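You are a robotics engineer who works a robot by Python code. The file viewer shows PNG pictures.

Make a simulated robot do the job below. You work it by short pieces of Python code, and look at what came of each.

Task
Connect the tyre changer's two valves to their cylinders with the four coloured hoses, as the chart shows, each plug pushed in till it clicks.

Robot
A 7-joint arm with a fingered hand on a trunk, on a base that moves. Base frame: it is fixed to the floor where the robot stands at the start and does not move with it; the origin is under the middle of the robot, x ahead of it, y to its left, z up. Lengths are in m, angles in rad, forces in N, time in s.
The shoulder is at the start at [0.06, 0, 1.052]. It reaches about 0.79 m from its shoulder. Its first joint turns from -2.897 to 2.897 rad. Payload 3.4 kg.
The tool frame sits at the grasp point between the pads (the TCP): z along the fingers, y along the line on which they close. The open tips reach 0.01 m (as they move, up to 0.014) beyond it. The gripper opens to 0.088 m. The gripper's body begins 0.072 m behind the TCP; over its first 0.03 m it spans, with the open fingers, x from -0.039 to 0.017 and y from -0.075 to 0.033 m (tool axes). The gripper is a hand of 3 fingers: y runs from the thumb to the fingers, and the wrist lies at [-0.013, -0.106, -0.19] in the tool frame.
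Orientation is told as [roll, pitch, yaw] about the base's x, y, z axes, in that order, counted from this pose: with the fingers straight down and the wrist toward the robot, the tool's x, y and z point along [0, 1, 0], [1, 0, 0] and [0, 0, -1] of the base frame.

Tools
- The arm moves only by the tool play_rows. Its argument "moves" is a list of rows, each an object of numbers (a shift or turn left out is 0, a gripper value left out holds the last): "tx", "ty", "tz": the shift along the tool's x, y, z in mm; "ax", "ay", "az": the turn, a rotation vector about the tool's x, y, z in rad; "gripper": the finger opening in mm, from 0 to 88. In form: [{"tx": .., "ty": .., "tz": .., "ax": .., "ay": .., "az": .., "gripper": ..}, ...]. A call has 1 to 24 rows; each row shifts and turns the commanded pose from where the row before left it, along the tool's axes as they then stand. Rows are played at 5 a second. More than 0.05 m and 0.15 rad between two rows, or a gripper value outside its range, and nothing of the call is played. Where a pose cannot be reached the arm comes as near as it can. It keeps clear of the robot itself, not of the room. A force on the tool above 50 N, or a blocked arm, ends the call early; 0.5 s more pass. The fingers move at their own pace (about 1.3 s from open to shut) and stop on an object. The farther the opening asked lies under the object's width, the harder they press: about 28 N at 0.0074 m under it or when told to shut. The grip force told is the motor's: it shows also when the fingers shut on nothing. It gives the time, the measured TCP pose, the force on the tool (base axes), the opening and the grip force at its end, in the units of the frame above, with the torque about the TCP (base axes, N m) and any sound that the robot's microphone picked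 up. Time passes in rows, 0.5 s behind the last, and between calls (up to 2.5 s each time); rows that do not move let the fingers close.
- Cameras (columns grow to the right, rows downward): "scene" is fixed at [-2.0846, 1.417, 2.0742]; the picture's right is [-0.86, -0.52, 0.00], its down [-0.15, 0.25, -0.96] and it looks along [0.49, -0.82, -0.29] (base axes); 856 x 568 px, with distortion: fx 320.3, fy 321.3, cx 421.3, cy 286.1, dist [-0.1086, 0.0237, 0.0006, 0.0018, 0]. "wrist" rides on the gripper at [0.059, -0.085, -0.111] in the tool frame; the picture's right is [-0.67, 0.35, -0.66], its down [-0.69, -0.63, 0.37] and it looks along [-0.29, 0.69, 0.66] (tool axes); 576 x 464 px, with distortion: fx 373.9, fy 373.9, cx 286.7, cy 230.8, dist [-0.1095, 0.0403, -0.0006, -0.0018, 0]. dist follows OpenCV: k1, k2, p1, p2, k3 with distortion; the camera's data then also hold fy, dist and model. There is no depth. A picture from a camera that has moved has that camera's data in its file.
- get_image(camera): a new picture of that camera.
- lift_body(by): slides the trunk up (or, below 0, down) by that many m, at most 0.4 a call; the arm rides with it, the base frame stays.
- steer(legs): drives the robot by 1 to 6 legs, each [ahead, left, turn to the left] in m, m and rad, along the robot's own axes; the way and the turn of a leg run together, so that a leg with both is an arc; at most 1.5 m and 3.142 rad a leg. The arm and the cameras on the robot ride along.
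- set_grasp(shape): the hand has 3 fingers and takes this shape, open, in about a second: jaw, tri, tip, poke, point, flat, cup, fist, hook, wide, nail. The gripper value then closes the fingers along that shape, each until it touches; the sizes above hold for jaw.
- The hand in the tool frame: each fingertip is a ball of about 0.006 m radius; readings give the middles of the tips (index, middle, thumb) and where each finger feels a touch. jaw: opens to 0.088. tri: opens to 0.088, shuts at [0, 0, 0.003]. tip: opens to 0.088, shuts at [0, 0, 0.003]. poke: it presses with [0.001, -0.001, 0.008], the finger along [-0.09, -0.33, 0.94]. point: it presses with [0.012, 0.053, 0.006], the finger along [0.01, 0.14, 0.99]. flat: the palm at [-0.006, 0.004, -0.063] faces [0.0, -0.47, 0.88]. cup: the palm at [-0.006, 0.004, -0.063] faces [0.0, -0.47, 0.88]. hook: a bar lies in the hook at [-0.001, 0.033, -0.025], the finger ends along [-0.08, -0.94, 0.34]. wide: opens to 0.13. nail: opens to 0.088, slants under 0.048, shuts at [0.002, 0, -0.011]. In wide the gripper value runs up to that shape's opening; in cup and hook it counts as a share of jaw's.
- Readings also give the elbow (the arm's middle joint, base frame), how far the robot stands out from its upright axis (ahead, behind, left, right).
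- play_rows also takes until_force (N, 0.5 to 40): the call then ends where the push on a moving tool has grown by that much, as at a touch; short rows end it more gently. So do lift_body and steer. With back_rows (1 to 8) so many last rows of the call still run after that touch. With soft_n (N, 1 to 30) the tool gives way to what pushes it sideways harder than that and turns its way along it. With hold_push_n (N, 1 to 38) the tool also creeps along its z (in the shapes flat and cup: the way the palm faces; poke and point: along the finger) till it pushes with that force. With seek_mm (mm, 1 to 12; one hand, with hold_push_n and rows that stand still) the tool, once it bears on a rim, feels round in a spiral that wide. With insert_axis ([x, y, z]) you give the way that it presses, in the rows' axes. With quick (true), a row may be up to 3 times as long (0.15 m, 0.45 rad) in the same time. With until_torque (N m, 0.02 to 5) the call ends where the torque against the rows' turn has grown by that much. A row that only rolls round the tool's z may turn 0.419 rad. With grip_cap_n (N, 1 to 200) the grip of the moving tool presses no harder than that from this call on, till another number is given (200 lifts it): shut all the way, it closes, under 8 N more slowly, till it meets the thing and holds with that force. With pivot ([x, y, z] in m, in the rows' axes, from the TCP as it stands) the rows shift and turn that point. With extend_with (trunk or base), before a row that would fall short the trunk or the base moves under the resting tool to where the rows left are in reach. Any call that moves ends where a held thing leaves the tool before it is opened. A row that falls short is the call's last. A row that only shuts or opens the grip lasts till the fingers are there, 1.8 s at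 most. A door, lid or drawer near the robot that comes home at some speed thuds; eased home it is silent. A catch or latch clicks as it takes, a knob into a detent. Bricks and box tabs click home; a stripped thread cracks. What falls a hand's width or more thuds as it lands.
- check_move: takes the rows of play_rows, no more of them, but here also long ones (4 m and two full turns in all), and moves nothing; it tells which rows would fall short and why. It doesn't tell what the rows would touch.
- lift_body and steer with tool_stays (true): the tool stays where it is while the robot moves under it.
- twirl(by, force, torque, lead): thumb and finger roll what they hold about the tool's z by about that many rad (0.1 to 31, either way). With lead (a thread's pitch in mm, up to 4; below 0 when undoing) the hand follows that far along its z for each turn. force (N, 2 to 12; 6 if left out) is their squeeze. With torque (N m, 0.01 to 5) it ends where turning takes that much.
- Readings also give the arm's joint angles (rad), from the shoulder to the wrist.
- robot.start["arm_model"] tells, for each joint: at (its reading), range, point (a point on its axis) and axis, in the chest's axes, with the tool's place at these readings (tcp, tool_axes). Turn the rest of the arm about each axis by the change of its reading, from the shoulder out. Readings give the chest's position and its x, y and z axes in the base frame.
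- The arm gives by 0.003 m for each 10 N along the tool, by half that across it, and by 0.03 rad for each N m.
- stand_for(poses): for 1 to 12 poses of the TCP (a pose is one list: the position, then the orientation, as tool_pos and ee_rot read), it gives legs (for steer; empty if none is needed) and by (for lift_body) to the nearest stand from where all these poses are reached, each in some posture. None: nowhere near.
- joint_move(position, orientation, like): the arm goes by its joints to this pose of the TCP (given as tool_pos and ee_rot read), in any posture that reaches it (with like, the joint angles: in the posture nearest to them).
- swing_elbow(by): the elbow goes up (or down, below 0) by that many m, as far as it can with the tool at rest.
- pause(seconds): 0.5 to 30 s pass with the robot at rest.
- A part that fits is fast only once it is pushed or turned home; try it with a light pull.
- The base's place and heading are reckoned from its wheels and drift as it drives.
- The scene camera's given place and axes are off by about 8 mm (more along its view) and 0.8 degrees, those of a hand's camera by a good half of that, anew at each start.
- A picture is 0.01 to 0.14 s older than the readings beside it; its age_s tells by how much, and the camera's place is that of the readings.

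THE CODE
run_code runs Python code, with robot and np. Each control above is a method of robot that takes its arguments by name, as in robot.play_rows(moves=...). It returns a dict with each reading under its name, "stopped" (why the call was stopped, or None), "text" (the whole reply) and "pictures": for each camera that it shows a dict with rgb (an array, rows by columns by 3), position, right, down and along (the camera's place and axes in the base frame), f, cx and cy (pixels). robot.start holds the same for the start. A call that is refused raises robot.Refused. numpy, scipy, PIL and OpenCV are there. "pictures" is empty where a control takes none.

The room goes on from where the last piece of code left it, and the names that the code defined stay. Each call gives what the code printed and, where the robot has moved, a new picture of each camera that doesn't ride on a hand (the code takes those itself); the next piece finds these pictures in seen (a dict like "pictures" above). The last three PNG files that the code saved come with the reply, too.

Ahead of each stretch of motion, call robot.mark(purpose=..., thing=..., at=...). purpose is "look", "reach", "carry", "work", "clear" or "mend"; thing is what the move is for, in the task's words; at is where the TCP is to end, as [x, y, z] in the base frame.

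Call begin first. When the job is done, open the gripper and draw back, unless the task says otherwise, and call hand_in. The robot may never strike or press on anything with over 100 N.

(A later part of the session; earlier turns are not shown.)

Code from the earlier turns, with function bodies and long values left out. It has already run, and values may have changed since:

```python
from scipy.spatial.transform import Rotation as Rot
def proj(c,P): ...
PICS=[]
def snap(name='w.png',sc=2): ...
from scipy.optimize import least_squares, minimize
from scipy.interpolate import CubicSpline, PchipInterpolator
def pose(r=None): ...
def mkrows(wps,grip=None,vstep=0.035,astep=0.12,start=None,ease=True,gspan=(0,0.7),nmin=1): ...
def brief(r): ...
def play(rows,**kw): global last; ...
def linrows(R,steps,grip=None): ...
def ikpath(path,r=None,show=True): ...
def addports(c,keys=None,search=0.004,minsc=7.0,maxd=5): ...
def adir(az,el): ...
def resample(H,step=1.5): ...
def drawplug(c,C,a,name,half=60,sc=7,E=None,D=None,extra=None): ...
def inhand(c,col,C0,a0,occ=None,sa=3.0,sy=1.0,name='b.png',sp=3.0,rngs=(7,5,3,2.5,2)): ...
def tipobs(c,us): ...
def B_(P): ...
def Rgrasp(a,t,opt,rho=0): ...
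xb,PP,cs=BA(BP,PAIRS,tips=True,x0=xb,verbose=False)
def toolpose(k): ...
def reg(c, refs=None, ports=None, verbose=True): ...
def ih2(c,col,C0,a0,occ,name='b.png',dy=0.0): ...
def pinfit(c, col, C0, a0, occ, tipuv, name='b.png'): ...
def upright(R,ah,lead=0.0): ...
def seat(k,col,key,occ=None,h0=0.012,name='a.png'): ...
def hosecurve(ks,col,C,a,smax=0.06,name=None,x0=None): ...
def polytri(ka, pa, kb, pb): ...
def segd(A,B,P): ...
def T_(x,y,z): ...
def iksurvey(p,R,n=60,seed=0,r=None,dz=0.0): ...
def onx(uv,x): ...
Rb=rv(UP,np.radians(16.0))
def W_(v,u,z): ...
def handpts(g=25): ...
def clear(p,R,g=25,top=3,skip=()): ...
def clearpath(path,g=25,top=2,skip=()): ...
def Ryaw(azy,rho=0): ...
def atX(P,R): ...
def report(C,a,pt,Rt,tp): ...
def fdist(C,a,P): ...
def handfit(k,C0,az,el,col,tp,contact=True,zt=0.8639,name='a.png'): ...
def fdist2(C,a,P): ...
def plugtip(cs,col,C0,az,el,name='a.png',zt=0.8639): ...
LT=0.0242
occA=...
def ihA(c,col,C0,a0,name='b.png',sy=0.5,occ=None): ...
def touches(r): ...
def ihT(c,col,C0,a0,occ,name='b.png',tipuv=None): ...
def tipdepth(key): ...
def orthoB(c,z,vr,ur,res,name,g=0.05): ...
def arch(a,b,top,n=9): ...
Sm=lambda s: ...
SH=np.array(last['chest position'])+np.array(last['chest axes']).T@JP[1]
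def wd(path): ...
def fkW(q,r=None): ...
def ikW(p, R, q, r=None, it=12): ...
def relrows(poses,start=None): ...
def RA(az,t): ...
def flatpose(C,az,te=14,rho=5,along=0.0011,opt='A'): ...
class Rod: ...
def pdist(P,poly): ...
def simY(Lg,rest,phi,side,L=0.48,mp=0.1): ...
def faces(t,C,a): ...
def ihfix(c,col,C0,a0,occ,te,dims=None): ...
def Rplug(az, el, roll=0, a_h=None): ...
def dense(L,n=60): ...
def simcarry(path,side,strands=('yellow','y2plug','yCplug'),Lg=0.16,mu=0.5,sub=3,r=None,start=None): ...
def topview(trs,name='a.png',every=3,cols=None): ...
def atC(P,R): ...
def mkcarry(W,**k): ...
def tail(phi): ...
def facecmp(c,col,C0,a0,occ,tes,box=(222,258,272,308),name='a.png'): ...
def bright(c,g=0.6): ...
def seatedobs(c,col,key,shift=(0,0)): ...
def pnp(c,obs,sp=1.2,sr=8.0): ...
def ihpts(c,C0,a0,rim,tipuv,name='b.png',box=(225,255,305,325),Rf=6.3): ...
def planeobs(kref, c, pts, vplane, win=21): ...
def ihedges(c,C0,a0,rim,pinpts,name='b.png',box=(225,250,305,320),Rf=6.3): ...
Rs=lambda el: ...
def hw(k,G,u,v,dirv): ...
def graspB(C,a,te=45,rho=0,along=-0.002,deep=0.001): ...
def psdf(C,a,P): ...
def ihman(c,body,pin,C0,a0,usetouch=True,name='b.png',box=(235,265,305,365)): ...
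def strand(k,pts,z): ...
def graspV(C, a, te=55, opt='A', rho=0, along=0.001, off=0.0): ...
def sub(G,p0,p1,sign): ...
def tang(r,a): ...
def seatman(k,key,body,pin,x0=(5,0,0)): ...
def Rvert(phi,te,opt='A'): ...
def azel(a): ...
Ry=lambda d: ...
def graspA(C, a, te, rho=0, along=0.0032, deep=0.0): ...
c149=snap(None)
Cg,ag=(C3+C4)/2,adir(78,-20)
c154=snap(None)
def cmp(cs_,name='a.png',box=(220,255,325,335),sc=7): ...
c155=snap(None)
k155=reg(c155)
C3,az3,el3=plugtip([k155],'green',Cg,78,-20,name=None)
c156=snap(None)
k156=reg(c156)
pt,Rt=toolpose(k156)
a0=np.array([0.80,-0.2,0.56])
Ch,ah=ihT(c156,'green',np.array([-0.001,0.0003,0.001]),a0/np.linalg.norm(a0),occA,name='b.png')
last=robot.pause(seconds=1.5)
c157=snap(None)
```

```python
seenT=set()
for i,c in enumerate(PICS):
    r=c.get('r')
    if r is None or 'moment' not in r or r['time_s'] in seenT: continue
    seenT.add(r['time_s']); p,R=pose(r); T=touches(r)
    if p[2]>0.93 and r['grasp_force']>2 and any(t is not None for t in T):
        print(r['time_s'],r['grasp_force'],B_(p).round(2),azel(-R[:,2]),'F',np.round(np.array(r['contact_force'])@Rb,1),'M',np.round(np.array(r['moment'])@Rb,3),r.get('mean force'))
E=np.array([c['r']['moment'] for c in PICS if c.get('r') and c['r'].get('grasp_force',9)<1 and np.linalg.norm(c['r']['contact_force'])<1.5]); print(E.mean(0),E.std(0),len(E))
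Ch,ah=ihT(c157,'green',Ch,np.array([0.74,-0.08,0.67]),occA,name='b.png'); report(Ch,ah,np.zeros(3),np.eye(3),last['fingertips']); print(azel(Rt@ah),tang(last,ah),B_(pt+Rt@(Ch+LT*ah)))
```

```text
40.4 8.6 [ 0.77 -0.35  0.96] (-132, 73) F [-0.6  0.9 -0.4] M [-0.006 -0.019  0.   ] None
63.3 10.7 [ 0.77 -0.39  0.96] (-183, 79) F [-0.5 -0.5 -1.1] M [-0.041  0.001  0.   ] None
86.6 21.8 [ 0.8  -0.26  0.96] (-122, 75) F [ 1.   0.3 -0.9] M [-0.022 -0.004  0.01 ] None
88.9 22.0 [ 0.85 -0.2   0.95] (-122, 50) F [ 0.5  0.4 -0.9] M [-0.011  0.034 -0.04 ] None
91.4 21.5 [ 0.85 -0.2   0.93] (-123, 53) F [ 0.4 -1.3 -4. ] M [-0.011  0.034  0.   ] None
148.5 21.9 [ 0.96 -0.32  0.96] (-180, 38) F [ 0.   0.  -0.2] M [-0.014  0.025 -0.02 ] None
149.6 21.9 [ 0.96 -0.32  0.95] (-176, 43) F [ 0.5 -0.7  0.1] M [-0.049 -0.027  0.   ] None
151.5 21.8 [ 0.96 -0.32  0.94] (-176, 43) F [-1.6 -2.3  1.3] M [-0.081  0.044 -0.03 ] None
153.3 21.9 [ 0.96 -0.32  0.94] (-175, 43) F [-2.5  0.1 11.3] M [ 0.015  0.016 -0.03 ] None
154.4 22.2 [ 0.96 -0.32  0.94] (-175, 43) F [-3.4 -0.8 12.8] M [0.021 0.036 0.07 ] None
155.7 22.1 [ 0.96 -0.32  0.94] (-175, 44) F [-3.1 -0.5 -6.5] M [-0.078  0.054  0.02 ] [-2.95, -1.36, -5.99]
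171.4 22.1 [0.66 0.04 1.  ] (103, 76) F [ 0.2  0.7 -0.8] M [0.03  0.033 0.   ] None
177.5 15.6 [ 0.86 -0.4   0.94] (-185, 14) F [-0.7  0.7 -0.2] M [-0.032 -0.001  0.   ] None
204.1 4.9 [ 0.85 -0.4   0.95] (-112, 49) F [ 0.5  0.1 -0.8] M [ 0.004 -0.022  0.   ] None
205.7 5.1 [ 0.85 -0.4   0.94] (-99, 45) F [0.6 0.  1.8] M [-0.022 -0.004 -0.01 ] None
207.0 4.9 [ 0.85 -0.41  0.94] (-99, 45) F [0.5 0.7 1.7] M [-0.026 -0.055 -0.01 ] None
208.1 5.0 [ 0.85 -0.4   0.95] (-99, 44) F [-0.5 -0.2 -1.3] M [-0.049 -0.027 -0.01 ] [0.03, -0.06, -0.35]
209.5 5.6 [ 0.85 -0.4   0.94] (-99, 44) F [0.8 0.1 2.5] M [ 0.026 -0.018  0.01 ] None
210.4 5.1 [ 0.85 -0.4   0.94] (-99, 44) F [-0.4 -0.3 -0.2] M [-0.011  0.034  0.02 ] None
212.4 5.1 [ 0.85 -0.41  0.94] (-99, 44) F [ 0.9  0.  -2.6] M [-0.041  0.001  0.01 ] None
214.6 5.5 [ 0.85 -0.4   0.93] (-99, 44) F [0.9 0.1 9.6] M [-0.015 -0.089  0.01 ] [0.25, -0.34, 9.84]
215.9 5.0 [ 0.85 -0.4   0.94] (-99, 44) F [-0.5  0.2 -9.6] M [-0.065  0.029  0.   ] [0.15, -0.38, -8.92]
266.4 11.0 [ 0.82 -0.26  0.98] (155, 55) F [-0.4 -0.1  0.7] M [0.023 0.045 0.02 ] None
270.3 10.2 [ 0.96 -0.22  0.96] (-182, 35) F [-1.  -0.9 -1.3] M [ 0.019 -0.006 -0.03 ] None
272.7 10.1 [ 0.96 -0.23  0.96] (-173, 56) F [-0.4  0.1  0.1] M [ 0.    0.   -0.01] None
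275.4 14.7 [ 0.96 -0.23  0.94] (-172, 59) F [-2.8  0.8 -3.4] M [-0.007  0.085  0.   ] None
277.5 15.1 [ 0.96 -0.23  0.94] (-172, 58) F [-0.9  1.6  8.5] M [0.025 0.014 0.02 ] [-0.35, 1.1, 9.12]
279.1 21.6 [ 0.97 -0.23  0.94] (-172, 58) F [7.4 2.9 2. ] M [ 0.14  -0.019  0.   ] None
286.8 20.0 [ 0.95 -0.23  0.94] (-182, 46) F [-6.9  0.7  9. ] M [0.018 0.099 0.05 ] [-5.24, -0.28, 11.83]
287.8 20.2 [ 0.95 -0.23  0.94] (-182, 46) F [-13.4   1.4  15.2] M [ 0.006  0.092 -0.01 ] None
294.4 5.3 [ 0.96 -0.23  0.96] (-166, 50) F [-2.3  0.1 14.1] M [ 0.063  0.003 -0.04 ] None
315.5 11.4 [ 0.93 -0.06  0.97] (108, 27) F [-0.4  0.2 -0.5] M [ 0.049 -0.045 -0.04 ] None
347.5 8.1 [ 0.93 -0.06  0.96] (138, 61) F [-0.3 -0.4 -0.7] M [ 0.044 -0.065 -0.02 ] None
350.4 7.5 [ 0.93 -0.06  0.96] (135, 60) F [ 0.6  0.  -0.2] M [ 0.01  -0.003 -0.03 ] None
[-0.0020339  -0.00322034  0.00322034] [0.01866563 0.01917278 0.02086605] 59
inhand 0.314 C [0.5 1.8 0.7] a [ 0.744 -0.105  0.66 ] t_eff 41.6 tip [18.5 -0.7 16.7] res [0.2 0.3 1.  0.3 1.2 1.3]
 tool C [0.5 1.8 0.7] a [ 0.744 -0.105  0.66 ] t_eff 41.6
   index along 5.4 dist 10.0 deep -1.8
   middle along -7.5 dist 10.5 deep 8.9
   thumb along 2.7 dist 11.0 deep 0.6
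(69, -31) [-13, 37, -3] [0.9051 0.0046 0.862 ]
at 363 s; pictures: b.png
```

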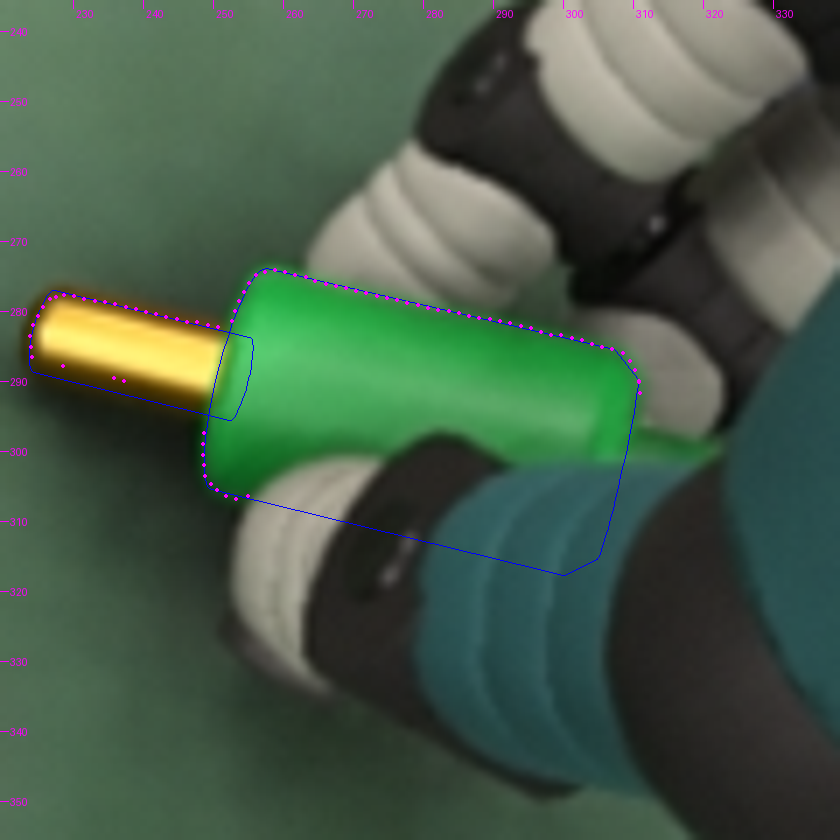

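```python
k157=reg(c157); pt,Rt=toolpose(k157)
az0,el0=azel(Rt@ah); print(az0,el0,min((round(np.degrees(Rot.from_matrix(Rplug(az0,el0,r)@Rt.T).magnitude()),1),r) for r in range(-30,30)))
for phi in (180,190,200,210):
    for dz in (0.011,-0.009):
        p,R=atC(PP['p3']+[0,0,LT+dz],Rplug(-70,-90,-70-(phi-360))); print(phi,dz,azel(-R[:,2]),[(float(a),b,c) for a,b,c in clear(p,R,8,4)],round(float(np.linalg.norm(p+R@np.array([-0.013,-0.106,-0.19])-SH)),3))
W=[(0.892,-0.016,0.91,66,-15,0),(0.865,-0.05,0.955,50,-3,10),(0.812,-0.12,0.972,20,0,30),(0.79,-0.20,0.975,-15,-5,55),(0.795,-0.28,0.97,-45,-25,75),(0.83,-0.335,0.96,-62,-62,88),(0.8556,-0.348,0.942,-70,-90,92)]
rows,path=mkcarry(W,vstep=0.03,astep=0.125); print(len(rows)); clearpath(path,g=8); wd(path); ikpath(path)
```

```text
(-160, 41) [(5.6, 'V34', 'index'), (7.7, 'w4plug', 'thenar'), (9.2, 'white', 'thenar'), (22.9, 'sp34', 'index')] 0.451
210 0.011 (-150, 41) [(1.9, 'white', 'thenar'), (17.0, 'w4plug', 'thumb'), (19.7, 'tray', 'cam'), (25.6, 'V34', 'index')] 0.482
210 -0.009 (-150, 41) [(1.7, 'w4plug', 'thenar'), (2.0, 'white', 'thenar'), (5.6, 'V34', 'index'), (14.8, 'tray', 'cam')] 0.482
36
[ 0.8953 -0.013   0.8822] [(np.float64(9.2), 'table', 'middle'), (np.float64(19.4), 'rodA', 'middle')]
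[ 0.8935 -0.0138  0.8948] [(np.float64(20.4), 'rodA', 'middle'), (np.float64(20.6), 'table', 'middle')]
[ 0.8904 -0.0155  0.9091] [(np.float64(25.9), 'rodA', 'middle'), (np.float64(33.7), 'table', 'middle')]
[ 0.8852 -0.0207  0.9243] [(np.float64(31.7), 'cylAB', 'middle'), (np.float64(37.6), 'rodA', 'middle')]
[ 0.8769 -0.0313  0.94  ] [(np.float64(30.4), 'cylAB', 'middle'), (np.float64(53.6), 'rodA', 'index')]
[ 0.8674 -0.0439  0.9523] [(np.float64(38.3), 'cylAB', 'middle'), (np.float64(57.8), 'V12', 'middle')]
[ 0.858  -0.0557  0.9587] [(np.float64(47.1), 'cylAB', 'index'), (np.float64(52.8), 'V12', 'middle')]
[ 0.8467 -0.0682  0.9634] [(np.float64(49.6), 'V12', 'middle'), (np.float64(56.2), 'sp12', 'middle')]
[ 0.8347 -0.0816  0.9673] [(np.float64(48.6), 'V12', 'middle'), (np.float64(57.5), 'sp12', 'middle')]
[ 0.8234 -0.0955  0.9703] [(np.float64(48.4), 'V12', 'middle'), (np.float64(53.7), 'yellow', 'indexP')]
[ 0.8146 -0.1095  0.9724] [(np.float64(49.9), 'V12', 'middle'), (np.float64(50.6), 'yellow', 'indexP')]
[ 0.8096 -0.1233  0.9736] [(np.float64(46.7), 'yellow', 'index'), (np.float64(51.8), 'V12', 'middle')]
[ 0.8059 -0.1367  0.9745] [(np.float64(45.6), 'yellow', 'index'), (np.float64(53.7), 'V12', 'middle')]
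[ 0.8023 -0.1497  0.9753] [(np.float64(48.5), 'yellow', 'index'), (np.float64(55.8), 'V12', 'middle')]
[ 0.7989 -0.1625  0.9759] [(np.float64(50.0), 'yellow', 'index'), (np.float64(58.0), 'V12', 'middle')]
[ 0.7957 -0.175   0.9764] [(np.float64(48.5), 'yellow', 'index'), (np.float64(59.3), 'y2plug', 'index')]
[ 0.7926 -0.1873  0.9767] [(np.float64(48.8), 'yellow', 'index'), (np.float64(60.4), 'y2plug', 'index')]
[ 0.7896 -0.1995  0.9768] [(np.float64(48.2), 'yellow', 'thumb'), (np.float64(62.4), 'V12', 'index')]
[ 0.7876 -0.2123  0.9766] [(np.float64(48.1), 'yellow', 'thumb'), (np.float64(63.0), 'V12', 'index')]
[ 0.787  -0.2257  0.9761] [(np.float64(50.1), 'yellow', 'thumb'), (np.float64(63.4), 'V12', 'index')]
[ 0.7876 -0.2393  0.9754] [(np.float64(54.5), 'yellow', 'thumb'), (np.float64(65.1), 'V12', 'middle')]
[ 0.7892 -0.2527  0.9745] [(np.float64(61.1), 'yellow', 'thumb'), (np.float64(66.2), 'V12', 'middle')]
[ 0.7915 -0.2652  0.9734] [(np.float64(68.7), 'V12', 'middle'), (np.float64(68.9), 'yellow', 'thumb')]
[ 0.7942 -0.2765  0.9724] [(np.float64(70.3), 'V34', 'index'), (np.float64(72.2), 'V12', 'middle')]
[ 0.7973 -0.2865  0.9713] [(np.float64(63.7), 'V34', 'index'), (np.float64(75.7), 'sp34', 'index')]
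[ 0.8015 -0.2967  0.9702] [(np.float64(57.4), 'V34', 'index'), (np.float64(71.7), 'sp34', 'index')]
[ 0.8066 -0.3067  0.9689] [(np.float64(51.9), 'V34', 'index'), (np.float64(68.2), 'sp34', 'index')]
[ 0.8122 -0.3162  0.9673] [(np.float64(47.7), 'V34', 'index'), (np.float64(64.7), 'sp34', 'index')]
[ 0.8183 -0.3246  0.9656] [(np.float64(45.0), 'V34', 'index'), (np.float64(60.4), 'white', 'thenar')]
[ 0.8245 -0.3316  0.9636] [(np.float64(43.2), 'V34', 'index'), (np.float64(50.5), 'white', 'thenar')]
[ 0.8307 -0.3366  0.9613] [(np.float64(41.9), 'V34', 'index'), (np.float64(42.2), 'white', 'thenar')]
[ 0.8366 -0.3405  0.9583] [(np.float64(34.0), 'white', 'thenar'), (np.float64(39.8), 'V34', 'index')]
[ 0.8425 -0.344   0.9543] [(np.float64(26.1), 'white', 'thenar'), (np.float64(36.7), 'V34', 'index')]
[ 0.8483 -0.347   0.9495] [(np.float64(19.0), 'white', 'thenar'), (np.float64(31.2), 'w4plug', 'thumb')]
[ 0.8532 -0.3491  0.9451] [(np.float64(13.3), 'white', 'thenar'), (np.float64(24.5), 'w4plug', 'thumb')]
[ 0.8558 -0.3499  0.9427] [(np.float64(10.7), 'white', 'thenar'), (np.float64(20.9), 'w4plug', 'thumb')]
wrist-shoulder [0.458, 0.444, 0.427, 0.418, 0.406, 0.391, 0.38, 0.369, 0.358, 0.347, 0.339, 0.333, 0.327, 0.321, 0.316, 0.312, 0.308, 0.305, 0.303, 0.304, 0.306, 0.309, 0.313, 0.318, 0.327, 0.339, 0.352, 0.364, 0.377, 0.388, 0.398, 0.411, 0.422, 0.433, 0.441, 0.445]
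[-0.96  0.79 -0.58  1.54 -0.18  0.43  1.34] 0.0 0.0 elbow [0.52 0.06 1.22] wrist [0.75 0.2  1.07]
[-0.96  0.72 -0.59  1.62 -0.12  0.34  1.35] 0.0 0.0 elbow [0.52 0.05 1.23] wrist [0.75 0.19 1.07]
[-0.96  0.65 -0.6   1.71 -0.06  0.24  1.34] 0.0 0.0 elbow [0.51 0.03 1.25] wrist [0.74 0.17 1.08]
[-1.    0.59 -0.64  1.76  0.01  0.25  1.37] 0.0 0.0 elbow [0.5  0.03 1.25] wrist [0.74 0.16 1.09]
[-1.05  0.53 -0.7   1.82  0.07  0.26  1.4 ] 0.0 0.0 elbow [0.5  0.01 1.27] wrist [0.73 0.14 1.11]
[-1.11  0.47 -0.78  1.89  0.13  0.27  1.44] 0.0 0.0 elbow [0.49 0.   1.28] wrist [0.73 0.12 1.12]
[-1.18  0.43 -0.87  1.95  0.18  0.28  1.49] 0.0 0.0 elbow [ 0.48 -0.    1.28] wrist [0.72 0.11 1.13]
[-1.28  0.4  -0.98  2.    0.23  0.32  1.55] 0.0 0.0 elbow [ 0.47 -0.01  1.29] wrist [0.71 0.1  1.13]
[-1.39  0.37 -1.11  2.05  0.26  0.35  1.62] 0.0 0.0 elbow [ 0.46 -0.02  1.29] wrist [0.71 0.09 1.14]
[-1.5   0.35 -1.23  2.1   0.29  0.39  1.68] 0.0 0.0 elbow [ 0.45 -0.03  1.3 ] wrist [0.7  0.07 1.14]
[-1.59  0.34 -1.35  2.13  0.34  0.43  1.73] 0.0 0.0 elbow [ 0.44 -0.03  1.3 ] wrist [0.7  0.06 1.15]
[-1.64  0.34 -1.45  2.16  0.42  0.46  1.75] 0.0 0.0 elbow [ 0.44 -0.03  1.3 ] wrist [0.7  0.05 1.15]
[-1.69  0.36 -1.53  2.18  0.52  0.49  1.74] 0.0 0.0 elbow [ 0.43 -0.03  1.3 ] wrist [0.7  0.03 1.15]
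[-1.71  0.39 -1.61  2.21  0.64  0.53  1.72] 0.0 0.0 elbow [ 0.43 -0.03  1.3 ] wrist [0.7  0.02 1.15]
[-1.71  0.44 -1.67  2.23  0.78  0.59  1.69] 0.0 0.0 elbow [ 0.42 -0.02  1.29] wrist [0.7  0.01 1.16]
[-1.7   0.5  -1.71  2.25  0.91  0.66  1.68] 0.0 0.0 elbow [ 0.42 -0.01  1.28] wrist [ 0.7  -0.01  1.16]
[-1.66  0.57 -1.74  2.26  1.02  0.74  1.68] 0.0 0.0 elbow [0.42 0.01 1.28] wrist [ 0.71 -0.02  1.16]
[-1.63  0.62 -1.77  2.28  1.1   0.82  1.7 ] 0.0 0.0 elbow [0.42 0.02 1.27] wrist [ 0.71 -0.03  1.16]
[-1.57  0.65 -1.78  2.28  1.16  0.89  1.74] 0.0 0.0 elbow [0.43 0.03 1.27] wrist [ 0.71 -0.05  1.16]
[-1.51  0.65 -1.77  2.28  1.19  0.94  1.79] 0.0 0.0 elbow [0.44 0.03 1.27] wrist [ 0.71 -0.06  1.16]
[-1.45  0.64 -1.76  2.27  1.21  0.97  1.85] 0.0 0.0 elbow [0.45 0.02 1.27] wrist [ 0.72 -0.08  1.16]
[-1.38  0.61 -1.73  2.26  1.22  0.99  1.91] 0.0 0.0 elbow [0.46 0.02 1.27] wrist [ 0.73 -0.09  1.15]
[-1.3   0.58 -1.69  2.24  1.22  1.01  1.99] 0.0 0.0 elbow [0.47 0.01 1.27] wrist [ 0.73 -0.11  1.15]
[-1.23  0.55 -1.65  2.22  1.22  1.02  2.07] 0.0 0.0 elbow [0.48 0.   1.28] wrist [ 0.74 -0.12  1.15]
[-1.11  0.51 -1.57  2.18  1.21  1.06  2.15] 0.0 0.0 elbow [ 0.49 -0.01  1.28] wrist [ 0.75 -0.13  1.15]
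[-0.96  0.48 -1.46  2.13  1.2   1.1   2.22] 0.0 0.0 elbow [ 0.51 -0.02  1.28] wrist [ 0.76 -0.15  1.15]
[-0.8   0.48 -1.35  2.07  1.21  1.17  2.3 ] 0.0 0.0 elbow [ 0.53 -0.03  1.28] wrist [ 0.77 -0.17  1.15]
[-0.65  0.5  -1.24  2.02  1.23  1.23  2.37] 0.0 0.0 elbow [ 0.54 -0.04  1.28] wrist [ 0.79 -0.18  1.14]
[-0.51  0.52 -1.14  1.96  1.26  1.29  2.45] 0.0 0.0 elbow [ 0.56 -0.05  1.27] wrist [ 0.8  -0.2   1.14]
[-0.38  0.54 -1.04  1.9   1.28  1.34  2.54] 0.0 0.0 elbow [ 0.57 -0.06  1.27] wrist [ 0.81 -0.21  1.13]
[-0.26  0.56 -0.94  1.86  1.3   1.37  2.63] 0.0 0.0 elbow [ 0.58 -0.07  1.26] wrist [ 0.82 -0.22  1.12]
[-0.13  0.59 -0.82  1.79  1.32  1.42  2.71] 0.0 0.0 elbow [ 0.6  -0.09  1.26] wrist [ 0.83 -0.23  1.11]
[-0.    0.62 -0.7   1.73  1.33  1.45  2.8 ] 0.0 0.0 elbow [ 0.61 -0.1   1.25] wrist [ 0.84 -0.25  1.1 ]
[ 0.12  0.65 -0.58  1.68  1.35  1.48  2.88] 0.0 0.0 elbow [ 0.62 -0.12  1.24] wrist [ 0.85 -0.26  1.09]
[ 0.22  0.68 -0.48  1.64  1.35  1.49  2.96] 0.0 0.0 elbow [ 0.62 -0.13  1.24] wrist [ 0.86 -0.27  1.07]
[ 0.28  0.7  -0.42  1.62  1.35  1.49  2.99] 0.0 0.0 elbow [ 0.63 -0.14  1.23] wrist [ 0.86 -0.27  1.07]
at 363 s; pictures: none, as the robot has not moved
```

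```python
for phi in (180,190,197):
    p,R=atC(PP['p3']+[0,0,LT-0.009],Rplug(-70,-90,-70-(phi-360))); print(phi,[(float(a),b,c) for a,b,c in clear(p,R,8,4)])
p,R=atC(PP['p3']+[0,0,LT+0.011],Rplug(-70,-90,98)); o=iksurvey(p,R,n=30)
qn=np.array(last['joint angles'])
def showq(qs):
    for q in qs:
        p,R=fkW(q); a=R@ah; az,el=azel(a); r=min((Rot.from_matrix(Rplug(az,el,r)@R.T).magnitude(),r) for r in range(-90,150,3))[1]
        print(q.round(2),B_(p+R@Ch).round(3),'az,el,roll',az,el,r,clear(p,R,8,1)[0])
qf,_,_,_=ikW(p,R,[0.0,0.5,-0.6,1.75,-1.75,-1.3,-0.2],it=40); print(qf.round(2))
pm,Rm=atC(W_(0.865,-0.05,0.955),Rplug(52,0,-5)); qm,_,_,_=ikW(pm,Rm,[-0.7,0.4,-0.4,1.9,-0.7,0.1,1.5],it=40); print(qm.round(2))
f=PchipInterpolator([0,0.25,1],np.array([qn,qm,qf])); showq([f(s) for s in np.linspace(0,1,13)])
```

```text
180 [(5.6, 'V34', 'index'), (19.0, 'w4plug', 'thumb'), (22.6, 'sp34', 'index'), (23.7, 'white', 'thumb')]
190 [(5.6, 'V34', 'index'), (14.0, 'w4plug', 'thumb'), (16.7, 'white', 'thenar'), (22.8, 'sp34', 'index')]
197 [(5.6, 'V34', 'index'), (9.7, 'w4plug', 'thenar'), (11.5, 'white', 'thenar'), (22.9, 'sp34', 'index')]
[ 0.71  0.6   0.14  1.72 -1.98 -1.18 -0.08] margin 0.83 elbow [ 0.6  -0.2   1.25] wrist [ 0.84 -0.26  1.06]
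[ 0.29  0.63 -0.38  1.72 -1.75 -1.38 -0.15] margin 0.63 elbow [ 0.62 -0.14  1.25] wrist [ 0.84 -0.26  1.06]
[ 1.54  1.48  1.54  1.72 -0.53  0.86 -2.18] margin 0.58 elbow [ 0.55 -0.37  1.08] wrist [ 0.84 -0.26  1.06]
[ 1.53  1.7   1.7   1.72  2.31 -0.98  1.15] margin 0.36 elbow [ 0.55 -0.37  1.02] wrist [ 0.84 -0.26  1.06]
[-1.87 -0.82 -2.26  1.72 -2.5  -0.89  0.18] margin 0.31 elbow [ 0.57 -0.29  1.22] wrist [ 0.84 -0.26  1.06]
[ 1.44  1.04  1.17  1.72  0.23  0.8  -2.7 ] margin 0.31 elbow [ 0.56 -0.33  1.17] wrist [ 0.84 -0.26  1.06]
[-1.63 -1.26 -1.77  1.72 -0.17  0.79 -2.42] margin 0.2 elbow [ 0.55 -0.36  1.13] wrist [ 0.84 -0.26  1.06]
[ 0.38  0.62 -0.26  1.72  1.34  1.33  3.  ] margin 0.0 elbow [ 0.61 -0.16  1.25] wrist [ 0.84 -0.26  1.06]
[ 0.27  0.64 -0.41  1.72 -1.74 -1.39 -0.15]
[-1.48  0.63 -1.12  2.06 -0.04 -0.    1.74]
[-0.95  0.82 -0.56  1.5  -0.21  0.47  1.35] [ 0.897 -0.014  0.875] az,el,roll 69 -31 0 (np.float64(2.8), 'table', 'middle')
[-1.21  0.73 -0.82  1.75 -0.11  0.31  1.55] [ 0.876 -0.024  0.903] az,el,roll 59 -20 -3 (np.float64(28.1), 'plate', 'middle')
[-1.4   0.66 -1.03  1.97 -0.06  0.15  1.69] [ 0.863 -0.049  0.932] az,el,roll 52 -9 -3 (np.float64(37.1), 'cylAB', 'index')
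[-1.48  0.63 -1.12  2.06 -0.04 -0.    1.74] [ 0.865 -0.05   0.955] az,el,roll 52 0 -6 (np.float64(47.1), 'cylAB', 'middle')
[-1.47  0.63 -1.12  2.06 -0.06 -0.16  1.72] [ 0.878 -0.033  0.976] az,el,roll 58 5 -9 (np.float64(59.4), 'cylAB', 'middle')
[-1.42  0.63 -1.11  2.05 -0.12 -0.32  1.66] [ 0.89  -0.026  0.994] az,el,roll 65 6 -15 (np.float64(77.2), 'cylAB', 'middle')
[-1.34  0.63 -1.1   2.04 -0.23 -0.47  1.56] [ 0.901 -0.03   1.006] az,el,roll 74 2 -24 (np.float64(86.1), 'cylAB', 'middle')
[-1.22  0.63 -1.06  2.03 -0.38 -0.63  1.41] [ 0.911 -0.044  1.008] az,el,roll 82 -6 -33 (np.float64(80.1), 'chart', 'middle')
[-1.04  0.63 -1.    2.   -0.57 -0.78  1.22] [ 0.919 -0.072  0.999] az,el,roll 91 -19 -39 (np.float64(45.5), 'yellow', 'wrist')
[-0.82  0.63 -0.91  1.96 -0.8  -0.94  0.96] [ 0.922 -0.115  0.982] az,el,roll 100 -35 -45 (np.float64(0.1), 'yellow', 'wrist')
[-0.52  0.63 -0.79  1.9  -1.07 -1.09  0.65] [ 0.916 -0.176  0.96 ] az,el,roll 111 -53 -48 (np.float64(-20.8), 'yellow', 'palm')
[-0.17  0.64 -0.62  1.82 -1.38 -1.24  0.28] [ 0.896 -0.254  0.944] az,el,roll 124 -71 -51 (np.float64(16.7), 'yellow', 'indexP')
[ 0.27  0.64 -0.41  1.72 -1.74 -1.39 -0.15] [ 0.856 -0.348  0.94 ] az,el,roll 68 -90 -90 (np.float64(15.1), 'white', 'thenar')
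at 363 s; pictures: none, as the robot has not moved
```

```python
def qpath(path,q=None):
    q=np.array(last['joint angles'] if q is None else q); o=[]
    for p,R in path: q,e,er,P=ikW(p,R,q,it=30); o.append(q)
    return np.array(o)
for e1 in (12,22,30):
  for lag in (0,1):
    rl=[(0,5,25,55,78),(-3,-3,15,50,80)][lag]
    W=[(0.892,-0.016,0.905,66,-8,rl[0]),(0.868,-0.05,0.95,52,e1*0.7,rl[1]),(0.815,-0.125,0.968,20,e1,rl[2]),(0.795,-0.205,0.972,-15,e1*0.8,rl[3]),(0.80,-0.28,0.97,-45,-12,rl[4]),(0.83,-0.333,0.96,-62,-55,92),(0.8556,-0.348,0.942,-70,-90,98)]
    rows,path=mkcarry(W,vstep=0.035,astep=0.135); Q=qpath(path)
    print(e1,lag,len(rows),'q5',Q[::4,4].round(1),'q6',Q[::4,5].round(2),'end',Q[-1].round(2),'minwd',round(min(np.linalg.norm(p+R@np.array([-0.013,-0.106,-0.19])-SH) for p,R in path),3))
```

```text
12 0 35 q5 [-0.2  0.1  0.6  1.   1.5  1.5  1.3  1.4  1.4] q6 [ 0.41 -0.   -0.03  0.14  0.52  0.77  0.88  1.19  1.39] end [ 0.24  0.64 -0.44  1.72  1.41  1.4   3.  ] minwd 0.26
12 1 36 q5 [-0.2  0.1  0.8  1.1  1.4  1.5  1.4  1.4  1.4] q6 [ 0.4  -0.08 -0.06  0.22  0.47  0.74  0.81  1.12  1.36] end [ 0.25  0.64 -0.43  1.72  1.41  1.4   3.  ] minwd 0.264
22 0 36 q5 [-0.2  0.1  0.4  0.8  0.8  0.9  0.9  1.1  1.4] q6 [ 0.41 -0.04 -0.31 -0.32 -0.2   0.16  0.5   0.87  1.31] end [ 0.25  0.64 -0.43  1.72  1.41  1.4   3.  ] minwd 0.238
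22 1 36 q5 [-0.2  0.1  0.7  1.1  1.3  1.8  2.   2.3  2.5] q6 [ 0.4  -0.12 -0.4  -0.45 -0.29 -0.28 -0.59 -0.74 -0.84] end [-1.6  -1.47 -1.61  1.72  2.64 -0.85  0.96] minwd 0.244
30 0 36 q5 [-0.2  0.1  0.3  0.5  0.4  1.   0.9  1.1  1.4] q6 [ 0.41 -0.07 -0.48 -0.53 -0.34  0.06  0.49  0.93  1.34] end [ 0.25  0.64 -0.43  1.72  1.41  1.4   3.  ] minwd 0.223
30 1 37 q5 [-0.2  0.1  0.5  0.8  0.8  1.2  1.   1.1  1.3  1.4] q6 [ 0.41 -0.13 -0.57 -0.63 -0.41 -0.06  0.39  0.8   1.27  1.4 ] end [ 0.25  0.64 -0.43  1.72  1.41  1.4   3.  ] minwd 0.229
at 363 s; pictures: none, as the robot has not moved
```

```python
def swivel(p,R,q,n=9):
    # solutions along the elbow's self-motion
    cp=np.array(last['chest position']); CR=np.array(last['chest axes']).T; out=[]
    for q1 in np.linspace(-0.9,0.9,n):
        def res(x):
            pp,RR=fkW(np.r_[q1,x]); return np.r_[(pp-p)*5,Rot.from_matrix(RR@R.T).as_rotvec()]
        o=least_squares(res,q[1:]); 
        if o.cost<1e-8: out.append(np.r_[q1,o.x])
    return out
for phi,te in ((170,42),(180,42),(190,42),(180,55),(190,55),(180,25)):
    R=Rvert(phi,te); p=PP['p3']+[0,0,0.03]
    print(phi,te,[(round(q[0],1),round(q[1],2),round(q[4],2),round(q[5],2),round(q[6],2)) for q in np.array(swivel(p,R,np.array([0.1,0.65,-0.5,1.75,1.35,1.35,2.9]),5)).tolist()])
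```

```text
170 42 [(-0.5, 0.83, 1.91, 1.45, 3.04), (0.0, 0.49, 1.62, 1.09, 2.97), (0.5, 0.42, 1.47, 0.91, 2.97), (0.9, 0.46, 1.3, 0.74, 3.02)]
180 42 [(-0.5, 1.18, 2.09, 1.84, 3.09), (0.0, 0.6, 1.54, 1.29, 2.95), (0.5, 0.5, 1.33, 1.07, 2.99), (0.9, 0.54, 1.11, 0.89, 3.07)]
190 42 [(0.0, 0.72, 1.5, 1.49, 2.93), (0.5, 0.59, 1.22, 1.24, 2.98), (0.9, 0.63, 0.94, 1.04, 3.1)]
180 55 [(0.0, 0.63, 1.33, 1.29, 3.28), (0.5, 0.53, 1.06, 1.09, 3.37), (0.9, 0.59, 0.76, 0.92, 3.52)]
190 55 [(0.0, 0.74, 1.32, 1.48, 3.22), (0.5, 0.62, 0.98, 1.24, 3.32), (0.9, 0.68, 0.63, 1.07, 3.5)]
180 25 [(-0.5, 1.24, 2.37, 1.94, 2.84), (0.0, 0.66, 1.83, 1.43, 2.55), (0.5, 0.54, 1.64, 1.2, 2.51), (0.9, 0.56, 1.47, 1.0, 2.51)]
at 363 s; pictures: none, as the robot has not moved
```

```python
W=[(0.896,-0.014,0.905,74,-20,0),(0.902,-0.02,0.94,92,-22,3),(0.925,-0.055,0.966,101,-50,7),(0.950,-0.096,0.969,101,-78,8),(0.9595,-0.1097,0.9266+LT+0.011,101,-92,8)]
rows,path=mkcarry(W,vstep=0.022,astep=0.105); print(len(rows)); clearpath(path[::2]+path[-1:],g=8); wd(path); print(qpath(path)[::3].round(2),qpath(path)[-1].round(2)); print(azel(-path[-1][1][:,2]))
for te in (30,42,55):
    for phi in (93,100):
        R=Rvert(phi,te); p=PP['A']+[0,0,0.016]; q,e,er,_=ikW(p,R,qpath(path)[-1],it=40); print(te,phi,q.round(2),round(e,4),round(float(np.linalg.norm(p+R@np.array([-0.013,-0.106,-0.19])-SH)),3))
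```

```text
19
[ 0.8951 -0.013   0.8823] [(np.float64(9.4), 'table', 'middle'), (np.float64(19.5), 'rodA', 'middle')]
[ 0.894  -0.0141  0.9078] [(np.float64(22.2), 'rodA', 'middle'), (np.float64(33.1), 'table', 'middle')]
[ 0.8977 -0.018   0.9328] [(np.float64(37.2), 'rodA', 'middle'), (np.float64(49.1), 'cylAB', 'middle')]
[ 0.9041 -0.0257  0.9489] [(np.float64(46.0), 'rodA', 'middle'), (np.float64(54.7), 'cylAB', 'middle')]
[ 0.9134 -0.0399  0.961 ] [(np.float64(48.1), 'cylAB', 'middle'), (np.float64(49.1), 'rodA', 'middle')]
[ 0.9235 -0.0558  0.967 ] [(np.float64(42.1), 'cylAB', 'middle'), (np.float64(51.3), 'chart', 'index')]
[ 0.9339 -0.0728  0.9687] [(np.float64(38.6), 'cylAB', 'middle'), (np.float64(41.5), 'chart', 'index')]
[ 0.9442 -0.0899  0.9697] [(np.float64(31.6), 'chart', 'index'), (np.float64(33.3), 'cylAB', 'index')]
[ 0.9529 -0.1028  0.9676] [(np.float64(23.5), 'chart', 'index'), (np.float64(30.6), 'cylAB', 'index')]
[ 0.9576 -0.1094  0.9624] [(np.float64(19.1), 'chart', 'index'), (np.float64(25.6), 'cylAB', 'index')]
[ 0.9576 -0.1094  0.9624] [(np.float64(19.1), 'chart', 'index'), (np.float64(25.6), 'cylAB', 'index')]
wrist-shoulder [0.458, 0.447, 0.437, 0.441, 0.448, 0.457, 0.468, 0.478, 0.488, 0.497, 0.505, 0.511, 0.516, 0.521, 0.525, 0.53, 0.533, 0.536, 0.537]
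[[-0.94  0.78 -0.56  1.54 -0.18  0.43  1.31]
 [-0.66  0.58 -0.29  1.64 -0.09  0.3   0.97]
 [-0.47  0.57 -0.1   1.49 -0.11  0.5   0.66]
 [-0.57  0.65 -0.21  1.3  -0.29  0.73  0.64]
 [-0.68  0.77 -0.33  1.16 -0.47  0.87  0.65]
 [-0.77  0.92 -0.47  1.04 -0.62  0.97  0.67]
 [-0.82  1.07 -0.58  0.97 -0.7   1.03  0.69]] [-0.82  1.07 -0.58  0.97 -0.7   1.03  0.69]
(93, 39)
30 93 [-0.81  1.16 -0.57  0.9  -0.73  1.05  0.53] 0.0 0.544
30 100 [-0.88  1.06 -0.6   1.11 -0.82  0.87  0.59] 0.0 0.521
42 93 [-0.78  1.03 -0.51  1.01 -0.66  0.94  0.56] 0.0 0.533
42 100 [-0.81  0.94 -0.53  1.18 -0.73  0.77  0.56] 0.0 0.513
55 93 [-0.71  0.9  -0.44  1.12 -0.57  0.81  0.56] 0.0 0.52
55 100 [-0.71  0.83 -0.43  1.24 -0.61  0.67  0.51] 0.0 0.505
at 363 s; pictures: none, as the robot has not moved
```

```python
W=[(0.896,-0.014,0.905,74,-20,0),(0.902,-0.02,0.94,93,-22,5),(0.925,-0.055,0.966,103,-52,12),(0.950,-0.096,0.969,104,-78,15),(0.9595,-0.1097,0.9266+LT+0.011,104,-92,15)]
rows1,path1=mkcarry(W[:3],vstep=0.024,astep=0.115)
wp=[atC(W_(*w[:3]),Rplug(*w[3:])) for w in W[3:]]; rows2=mkrows(wp,start=path1[-1],vstep=0.02,astep=0.11); path2=mkrows.path
print(len(rows1),len(rows2),clear(*path2[-1],8,2))
robot.mark(purpose='carry',thing='green hose plug to port A',at=[float(x) for x in path2[-1][0]])
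play(rows1)
c158=snap(None); ft=np.array(last['fingertips']); ok=(not last['stopped']) and all(t is not None for t in touches(last)) and ft[0,1]-ft[2,1]>0.017 and ft[0,1]-ft[1,1]<0.0045
print('ok',ok,tang(last,ah))
if ok:
    rows2[0]['gripper']=0; play(rows2,grip_cap_n=20)
    c159=snap(); print(tang(last,ah)); cmp([c159,c158,c157,PICS[66]])
else: cmp([c158,c157])
```

```text
12 9 [(np.float64(17.9), 'chart', 'index'), (np.float64(25.7), 'cylAB', 'index')]
stopped None
time_s 365.7
tool_pos [0.9022, 0.2027, 0.9668]
ee_rot [-0.212, 0.1, 0.197]
contact_force [0.1, 0.1, 0.7]
moment [0.01, 0.04, -0.01]
finger_gap 0.0057
grasp_force 16.6
fingertips [[0.0053, 0.0105, 0.0032], [-0.0081, 0.0074, 0.0026], [0.0013, -0.0094, 0.0022]]
joint angles [-0.569, 0.74, -0.188, 1.136, -0.377, 0.909, 0.634]
elbow [0.5746, 0.0133, 1.2241]
   touch: [[0.0046, 0.009, 0.0043], [-0.0074, 0.0053, 0.0009], [0.0007, -0.0066, 0.0013]]
   joints allow a turn about the tool's z of: [0.698, -1.222]
   robot x, y, heading: [0.3829, -0.1507, 0.276]
   chest position: [0.3782, -0.1464, 1.0542]
ok True [-41, 40, 6]
stopped None
time_s 367.8
tool_pos [0.9513, 0.1588, 0.961]
ee_rot [-0.873, -0.116, 0.171]
contact_force [-0.3, -0.2, -0.5]
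moment [0.05, -0.02, -0.01]
finger_gap 0.0072
grasp_force 15.6
fingertips [[0.0053, 0.0105, 0.0032], [-0.0099, 0.0061, 0.002], [0.0, -0.0092, 0.0019]]
joint angles [-0.747, 1.105, -0.466, 0.843, -0.764, 1.155, 0.709]
elbow [0.5786, 0.0731, 1.1448]
   touch: [[0.0049, 0.0064, 0.0043], [-0.0073, 0.0057, 0.0005], [-0.0006, -0.0053, 0.0017]]
   joints allow a turn about the tool's z of: [0.349, -1.047]
   robot x, y, heading: [0.3829, -0.1507, 0.276]
   chest position: [0.3788, -0.1461, 1.0534]
[-15, 82, -4]
at 368 s; pictures: scene, w.png, a.png
```

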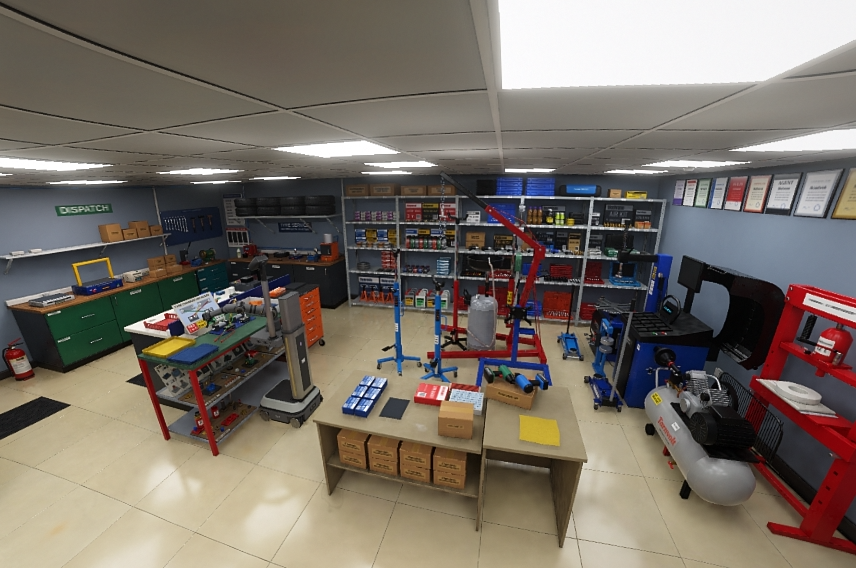

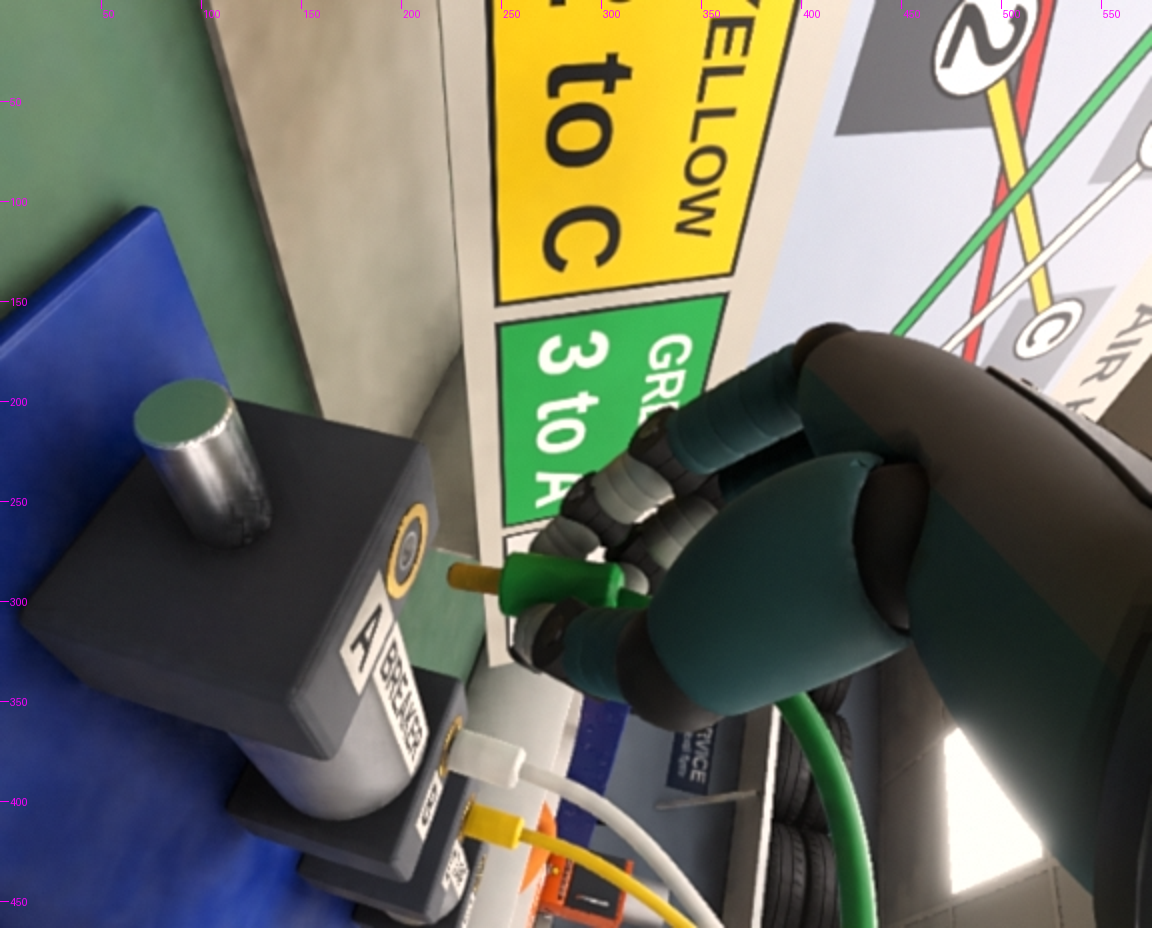

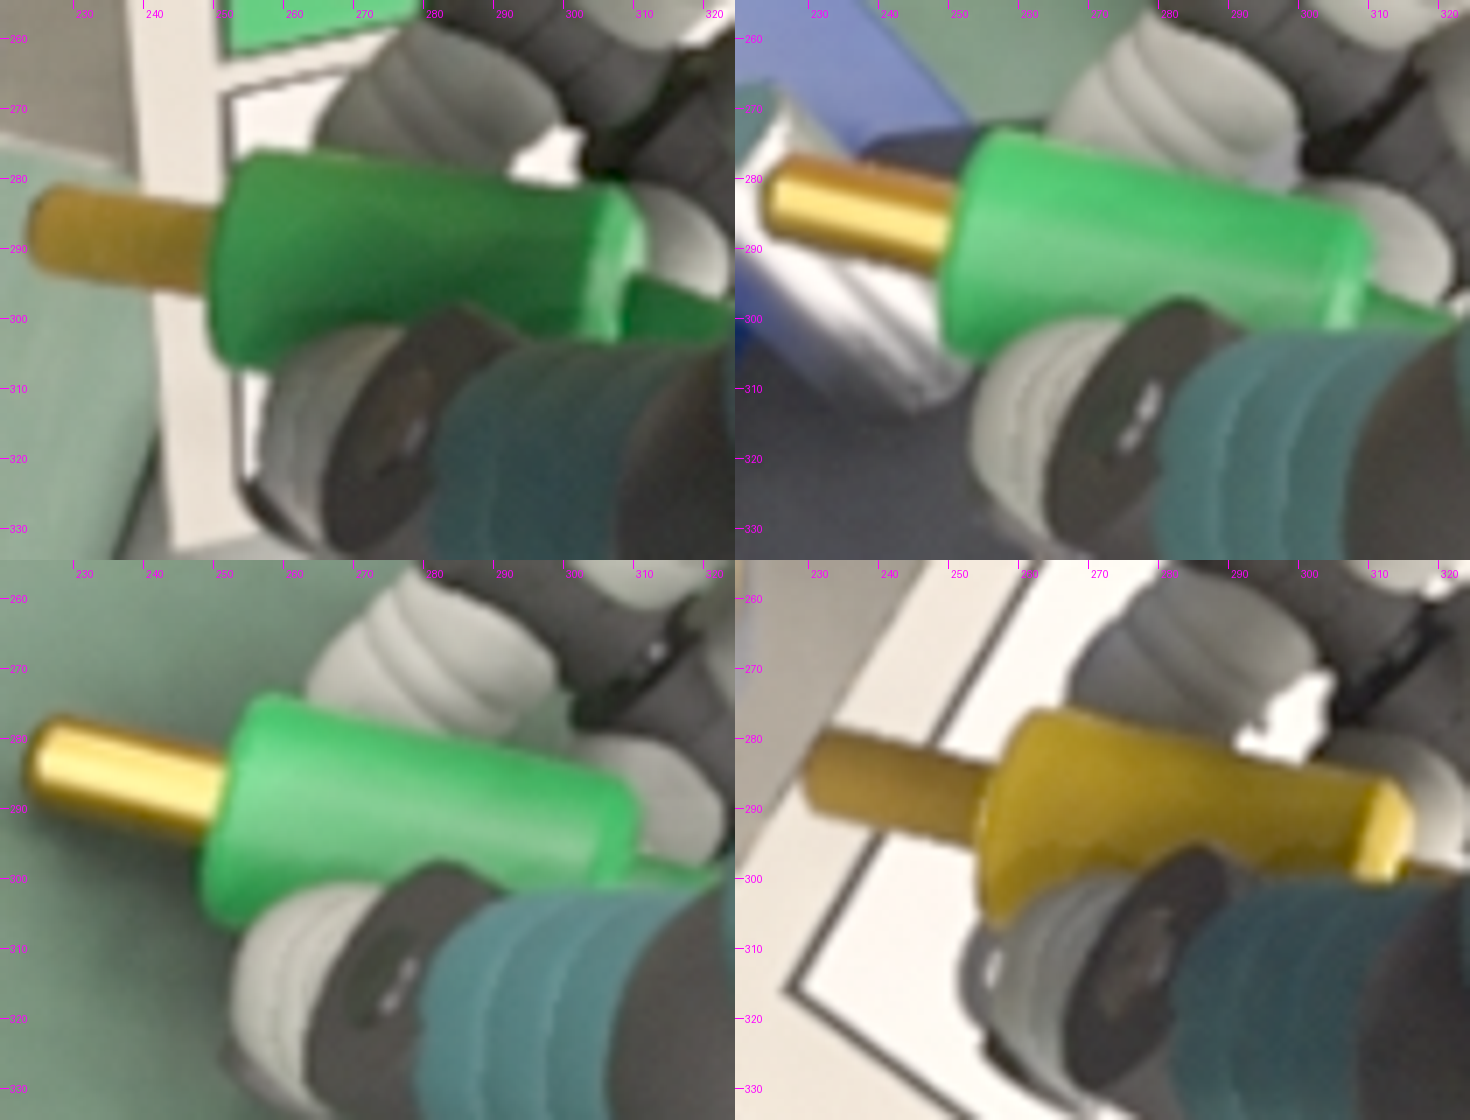

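```python
addports(c159,['A','B']); k159=reg(c159); pt,Rt=toolpose(k159)
a0=np.array([0.62,-0.08,0.78]); a0/=np.linalg.norm(a0)
C1,a1=ihT(c159,'green',np.array([0.001,0.0015,0.0]),a0,occA,name='b.png'); report(C1,a1,np.zeros(3),np.eye(3),last['fingertips']); print(azel(Rt@a1),'tip-port',((B_(pt+Rt@(C1+LT*a1))-B_(PP['A']))*1e3).round(1))
body=np.array([(256,275.6),(268,276.7),(285,278.6),(300,280.5),(306,280.5),(311,287),(251.5,280),(249.2,292),(249.5,302),(253,306.8)],float)
pin=np.array([(230,281),(238,282.3),(247,283.8),(223.8,287),(225.5,291.8),(232,294),(245,296)],float)
C2,a2=ihman(c159,body,pin,C1,a1,usetouch=True,name='a.png',box=(195,245,325,325)); print(azel(Rt@a2),'tip-port',((B_(pt+Rt@(C2+LT*a2))-B_(PP['A']))*1e3).round(1))
print('B up dir check',proj(k159,PP['A']),proj(k159,PP['A']+[0,0,0.01]),proj(k159,PP['A']+[0,0,0.035]))
```

```text
A [203.7 275.1] [ 2.2 -1.2] 9.03 9.0 True
B [224.8 372.9] [1.3 0.3] 8.68 6.7 False
reg [-0.9  0.2 -0.2  0.8  2.4  1.4] [61, 54, 76, 72] 1 tool [0.9506 0.1586 0.9615] read [0.9513 0.1588 0.961 ]
inhand 0.35 C [ 0.9  1.5 -0.4] a [ 0.695 -0.166  0.7  ] t_eff 45.2 tip [17.7 -2.5 16.5] res [ 0.  -1.1  0.3  0.9  0.6  0.8]
 tool C [ 0.9  1.5 -0.4] a [ 0.695 -0.166  0.7  ] t_eff 45.2
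   index along 4.1 dist 9.8 deep -0.6
   middle along -6.5 dist 10.0 deep 9.2
   thumb along 2.8 dist 10.6 deep 2.2
(-125, -84) tip-port [-1.8 -1.2 10.6]
C [ 1.2  1.8 -0.2] a [ 0.662 -0.134  0.738] te 48.1 tip [17.2 -1.5 17.6] res [-1.6  1.4  1.3] rms 1.17 sd [0.2 0.3 0.4 0.8 1. ]
(-104, -82) tip-port [-0.9 -2.5 10.4]
B up dir check [203.40511554 276.14406503] [225.45573551 281.7553862 ] [282.42463941 296.00856138]
at 368 s; pictures: b.png, a.png
```

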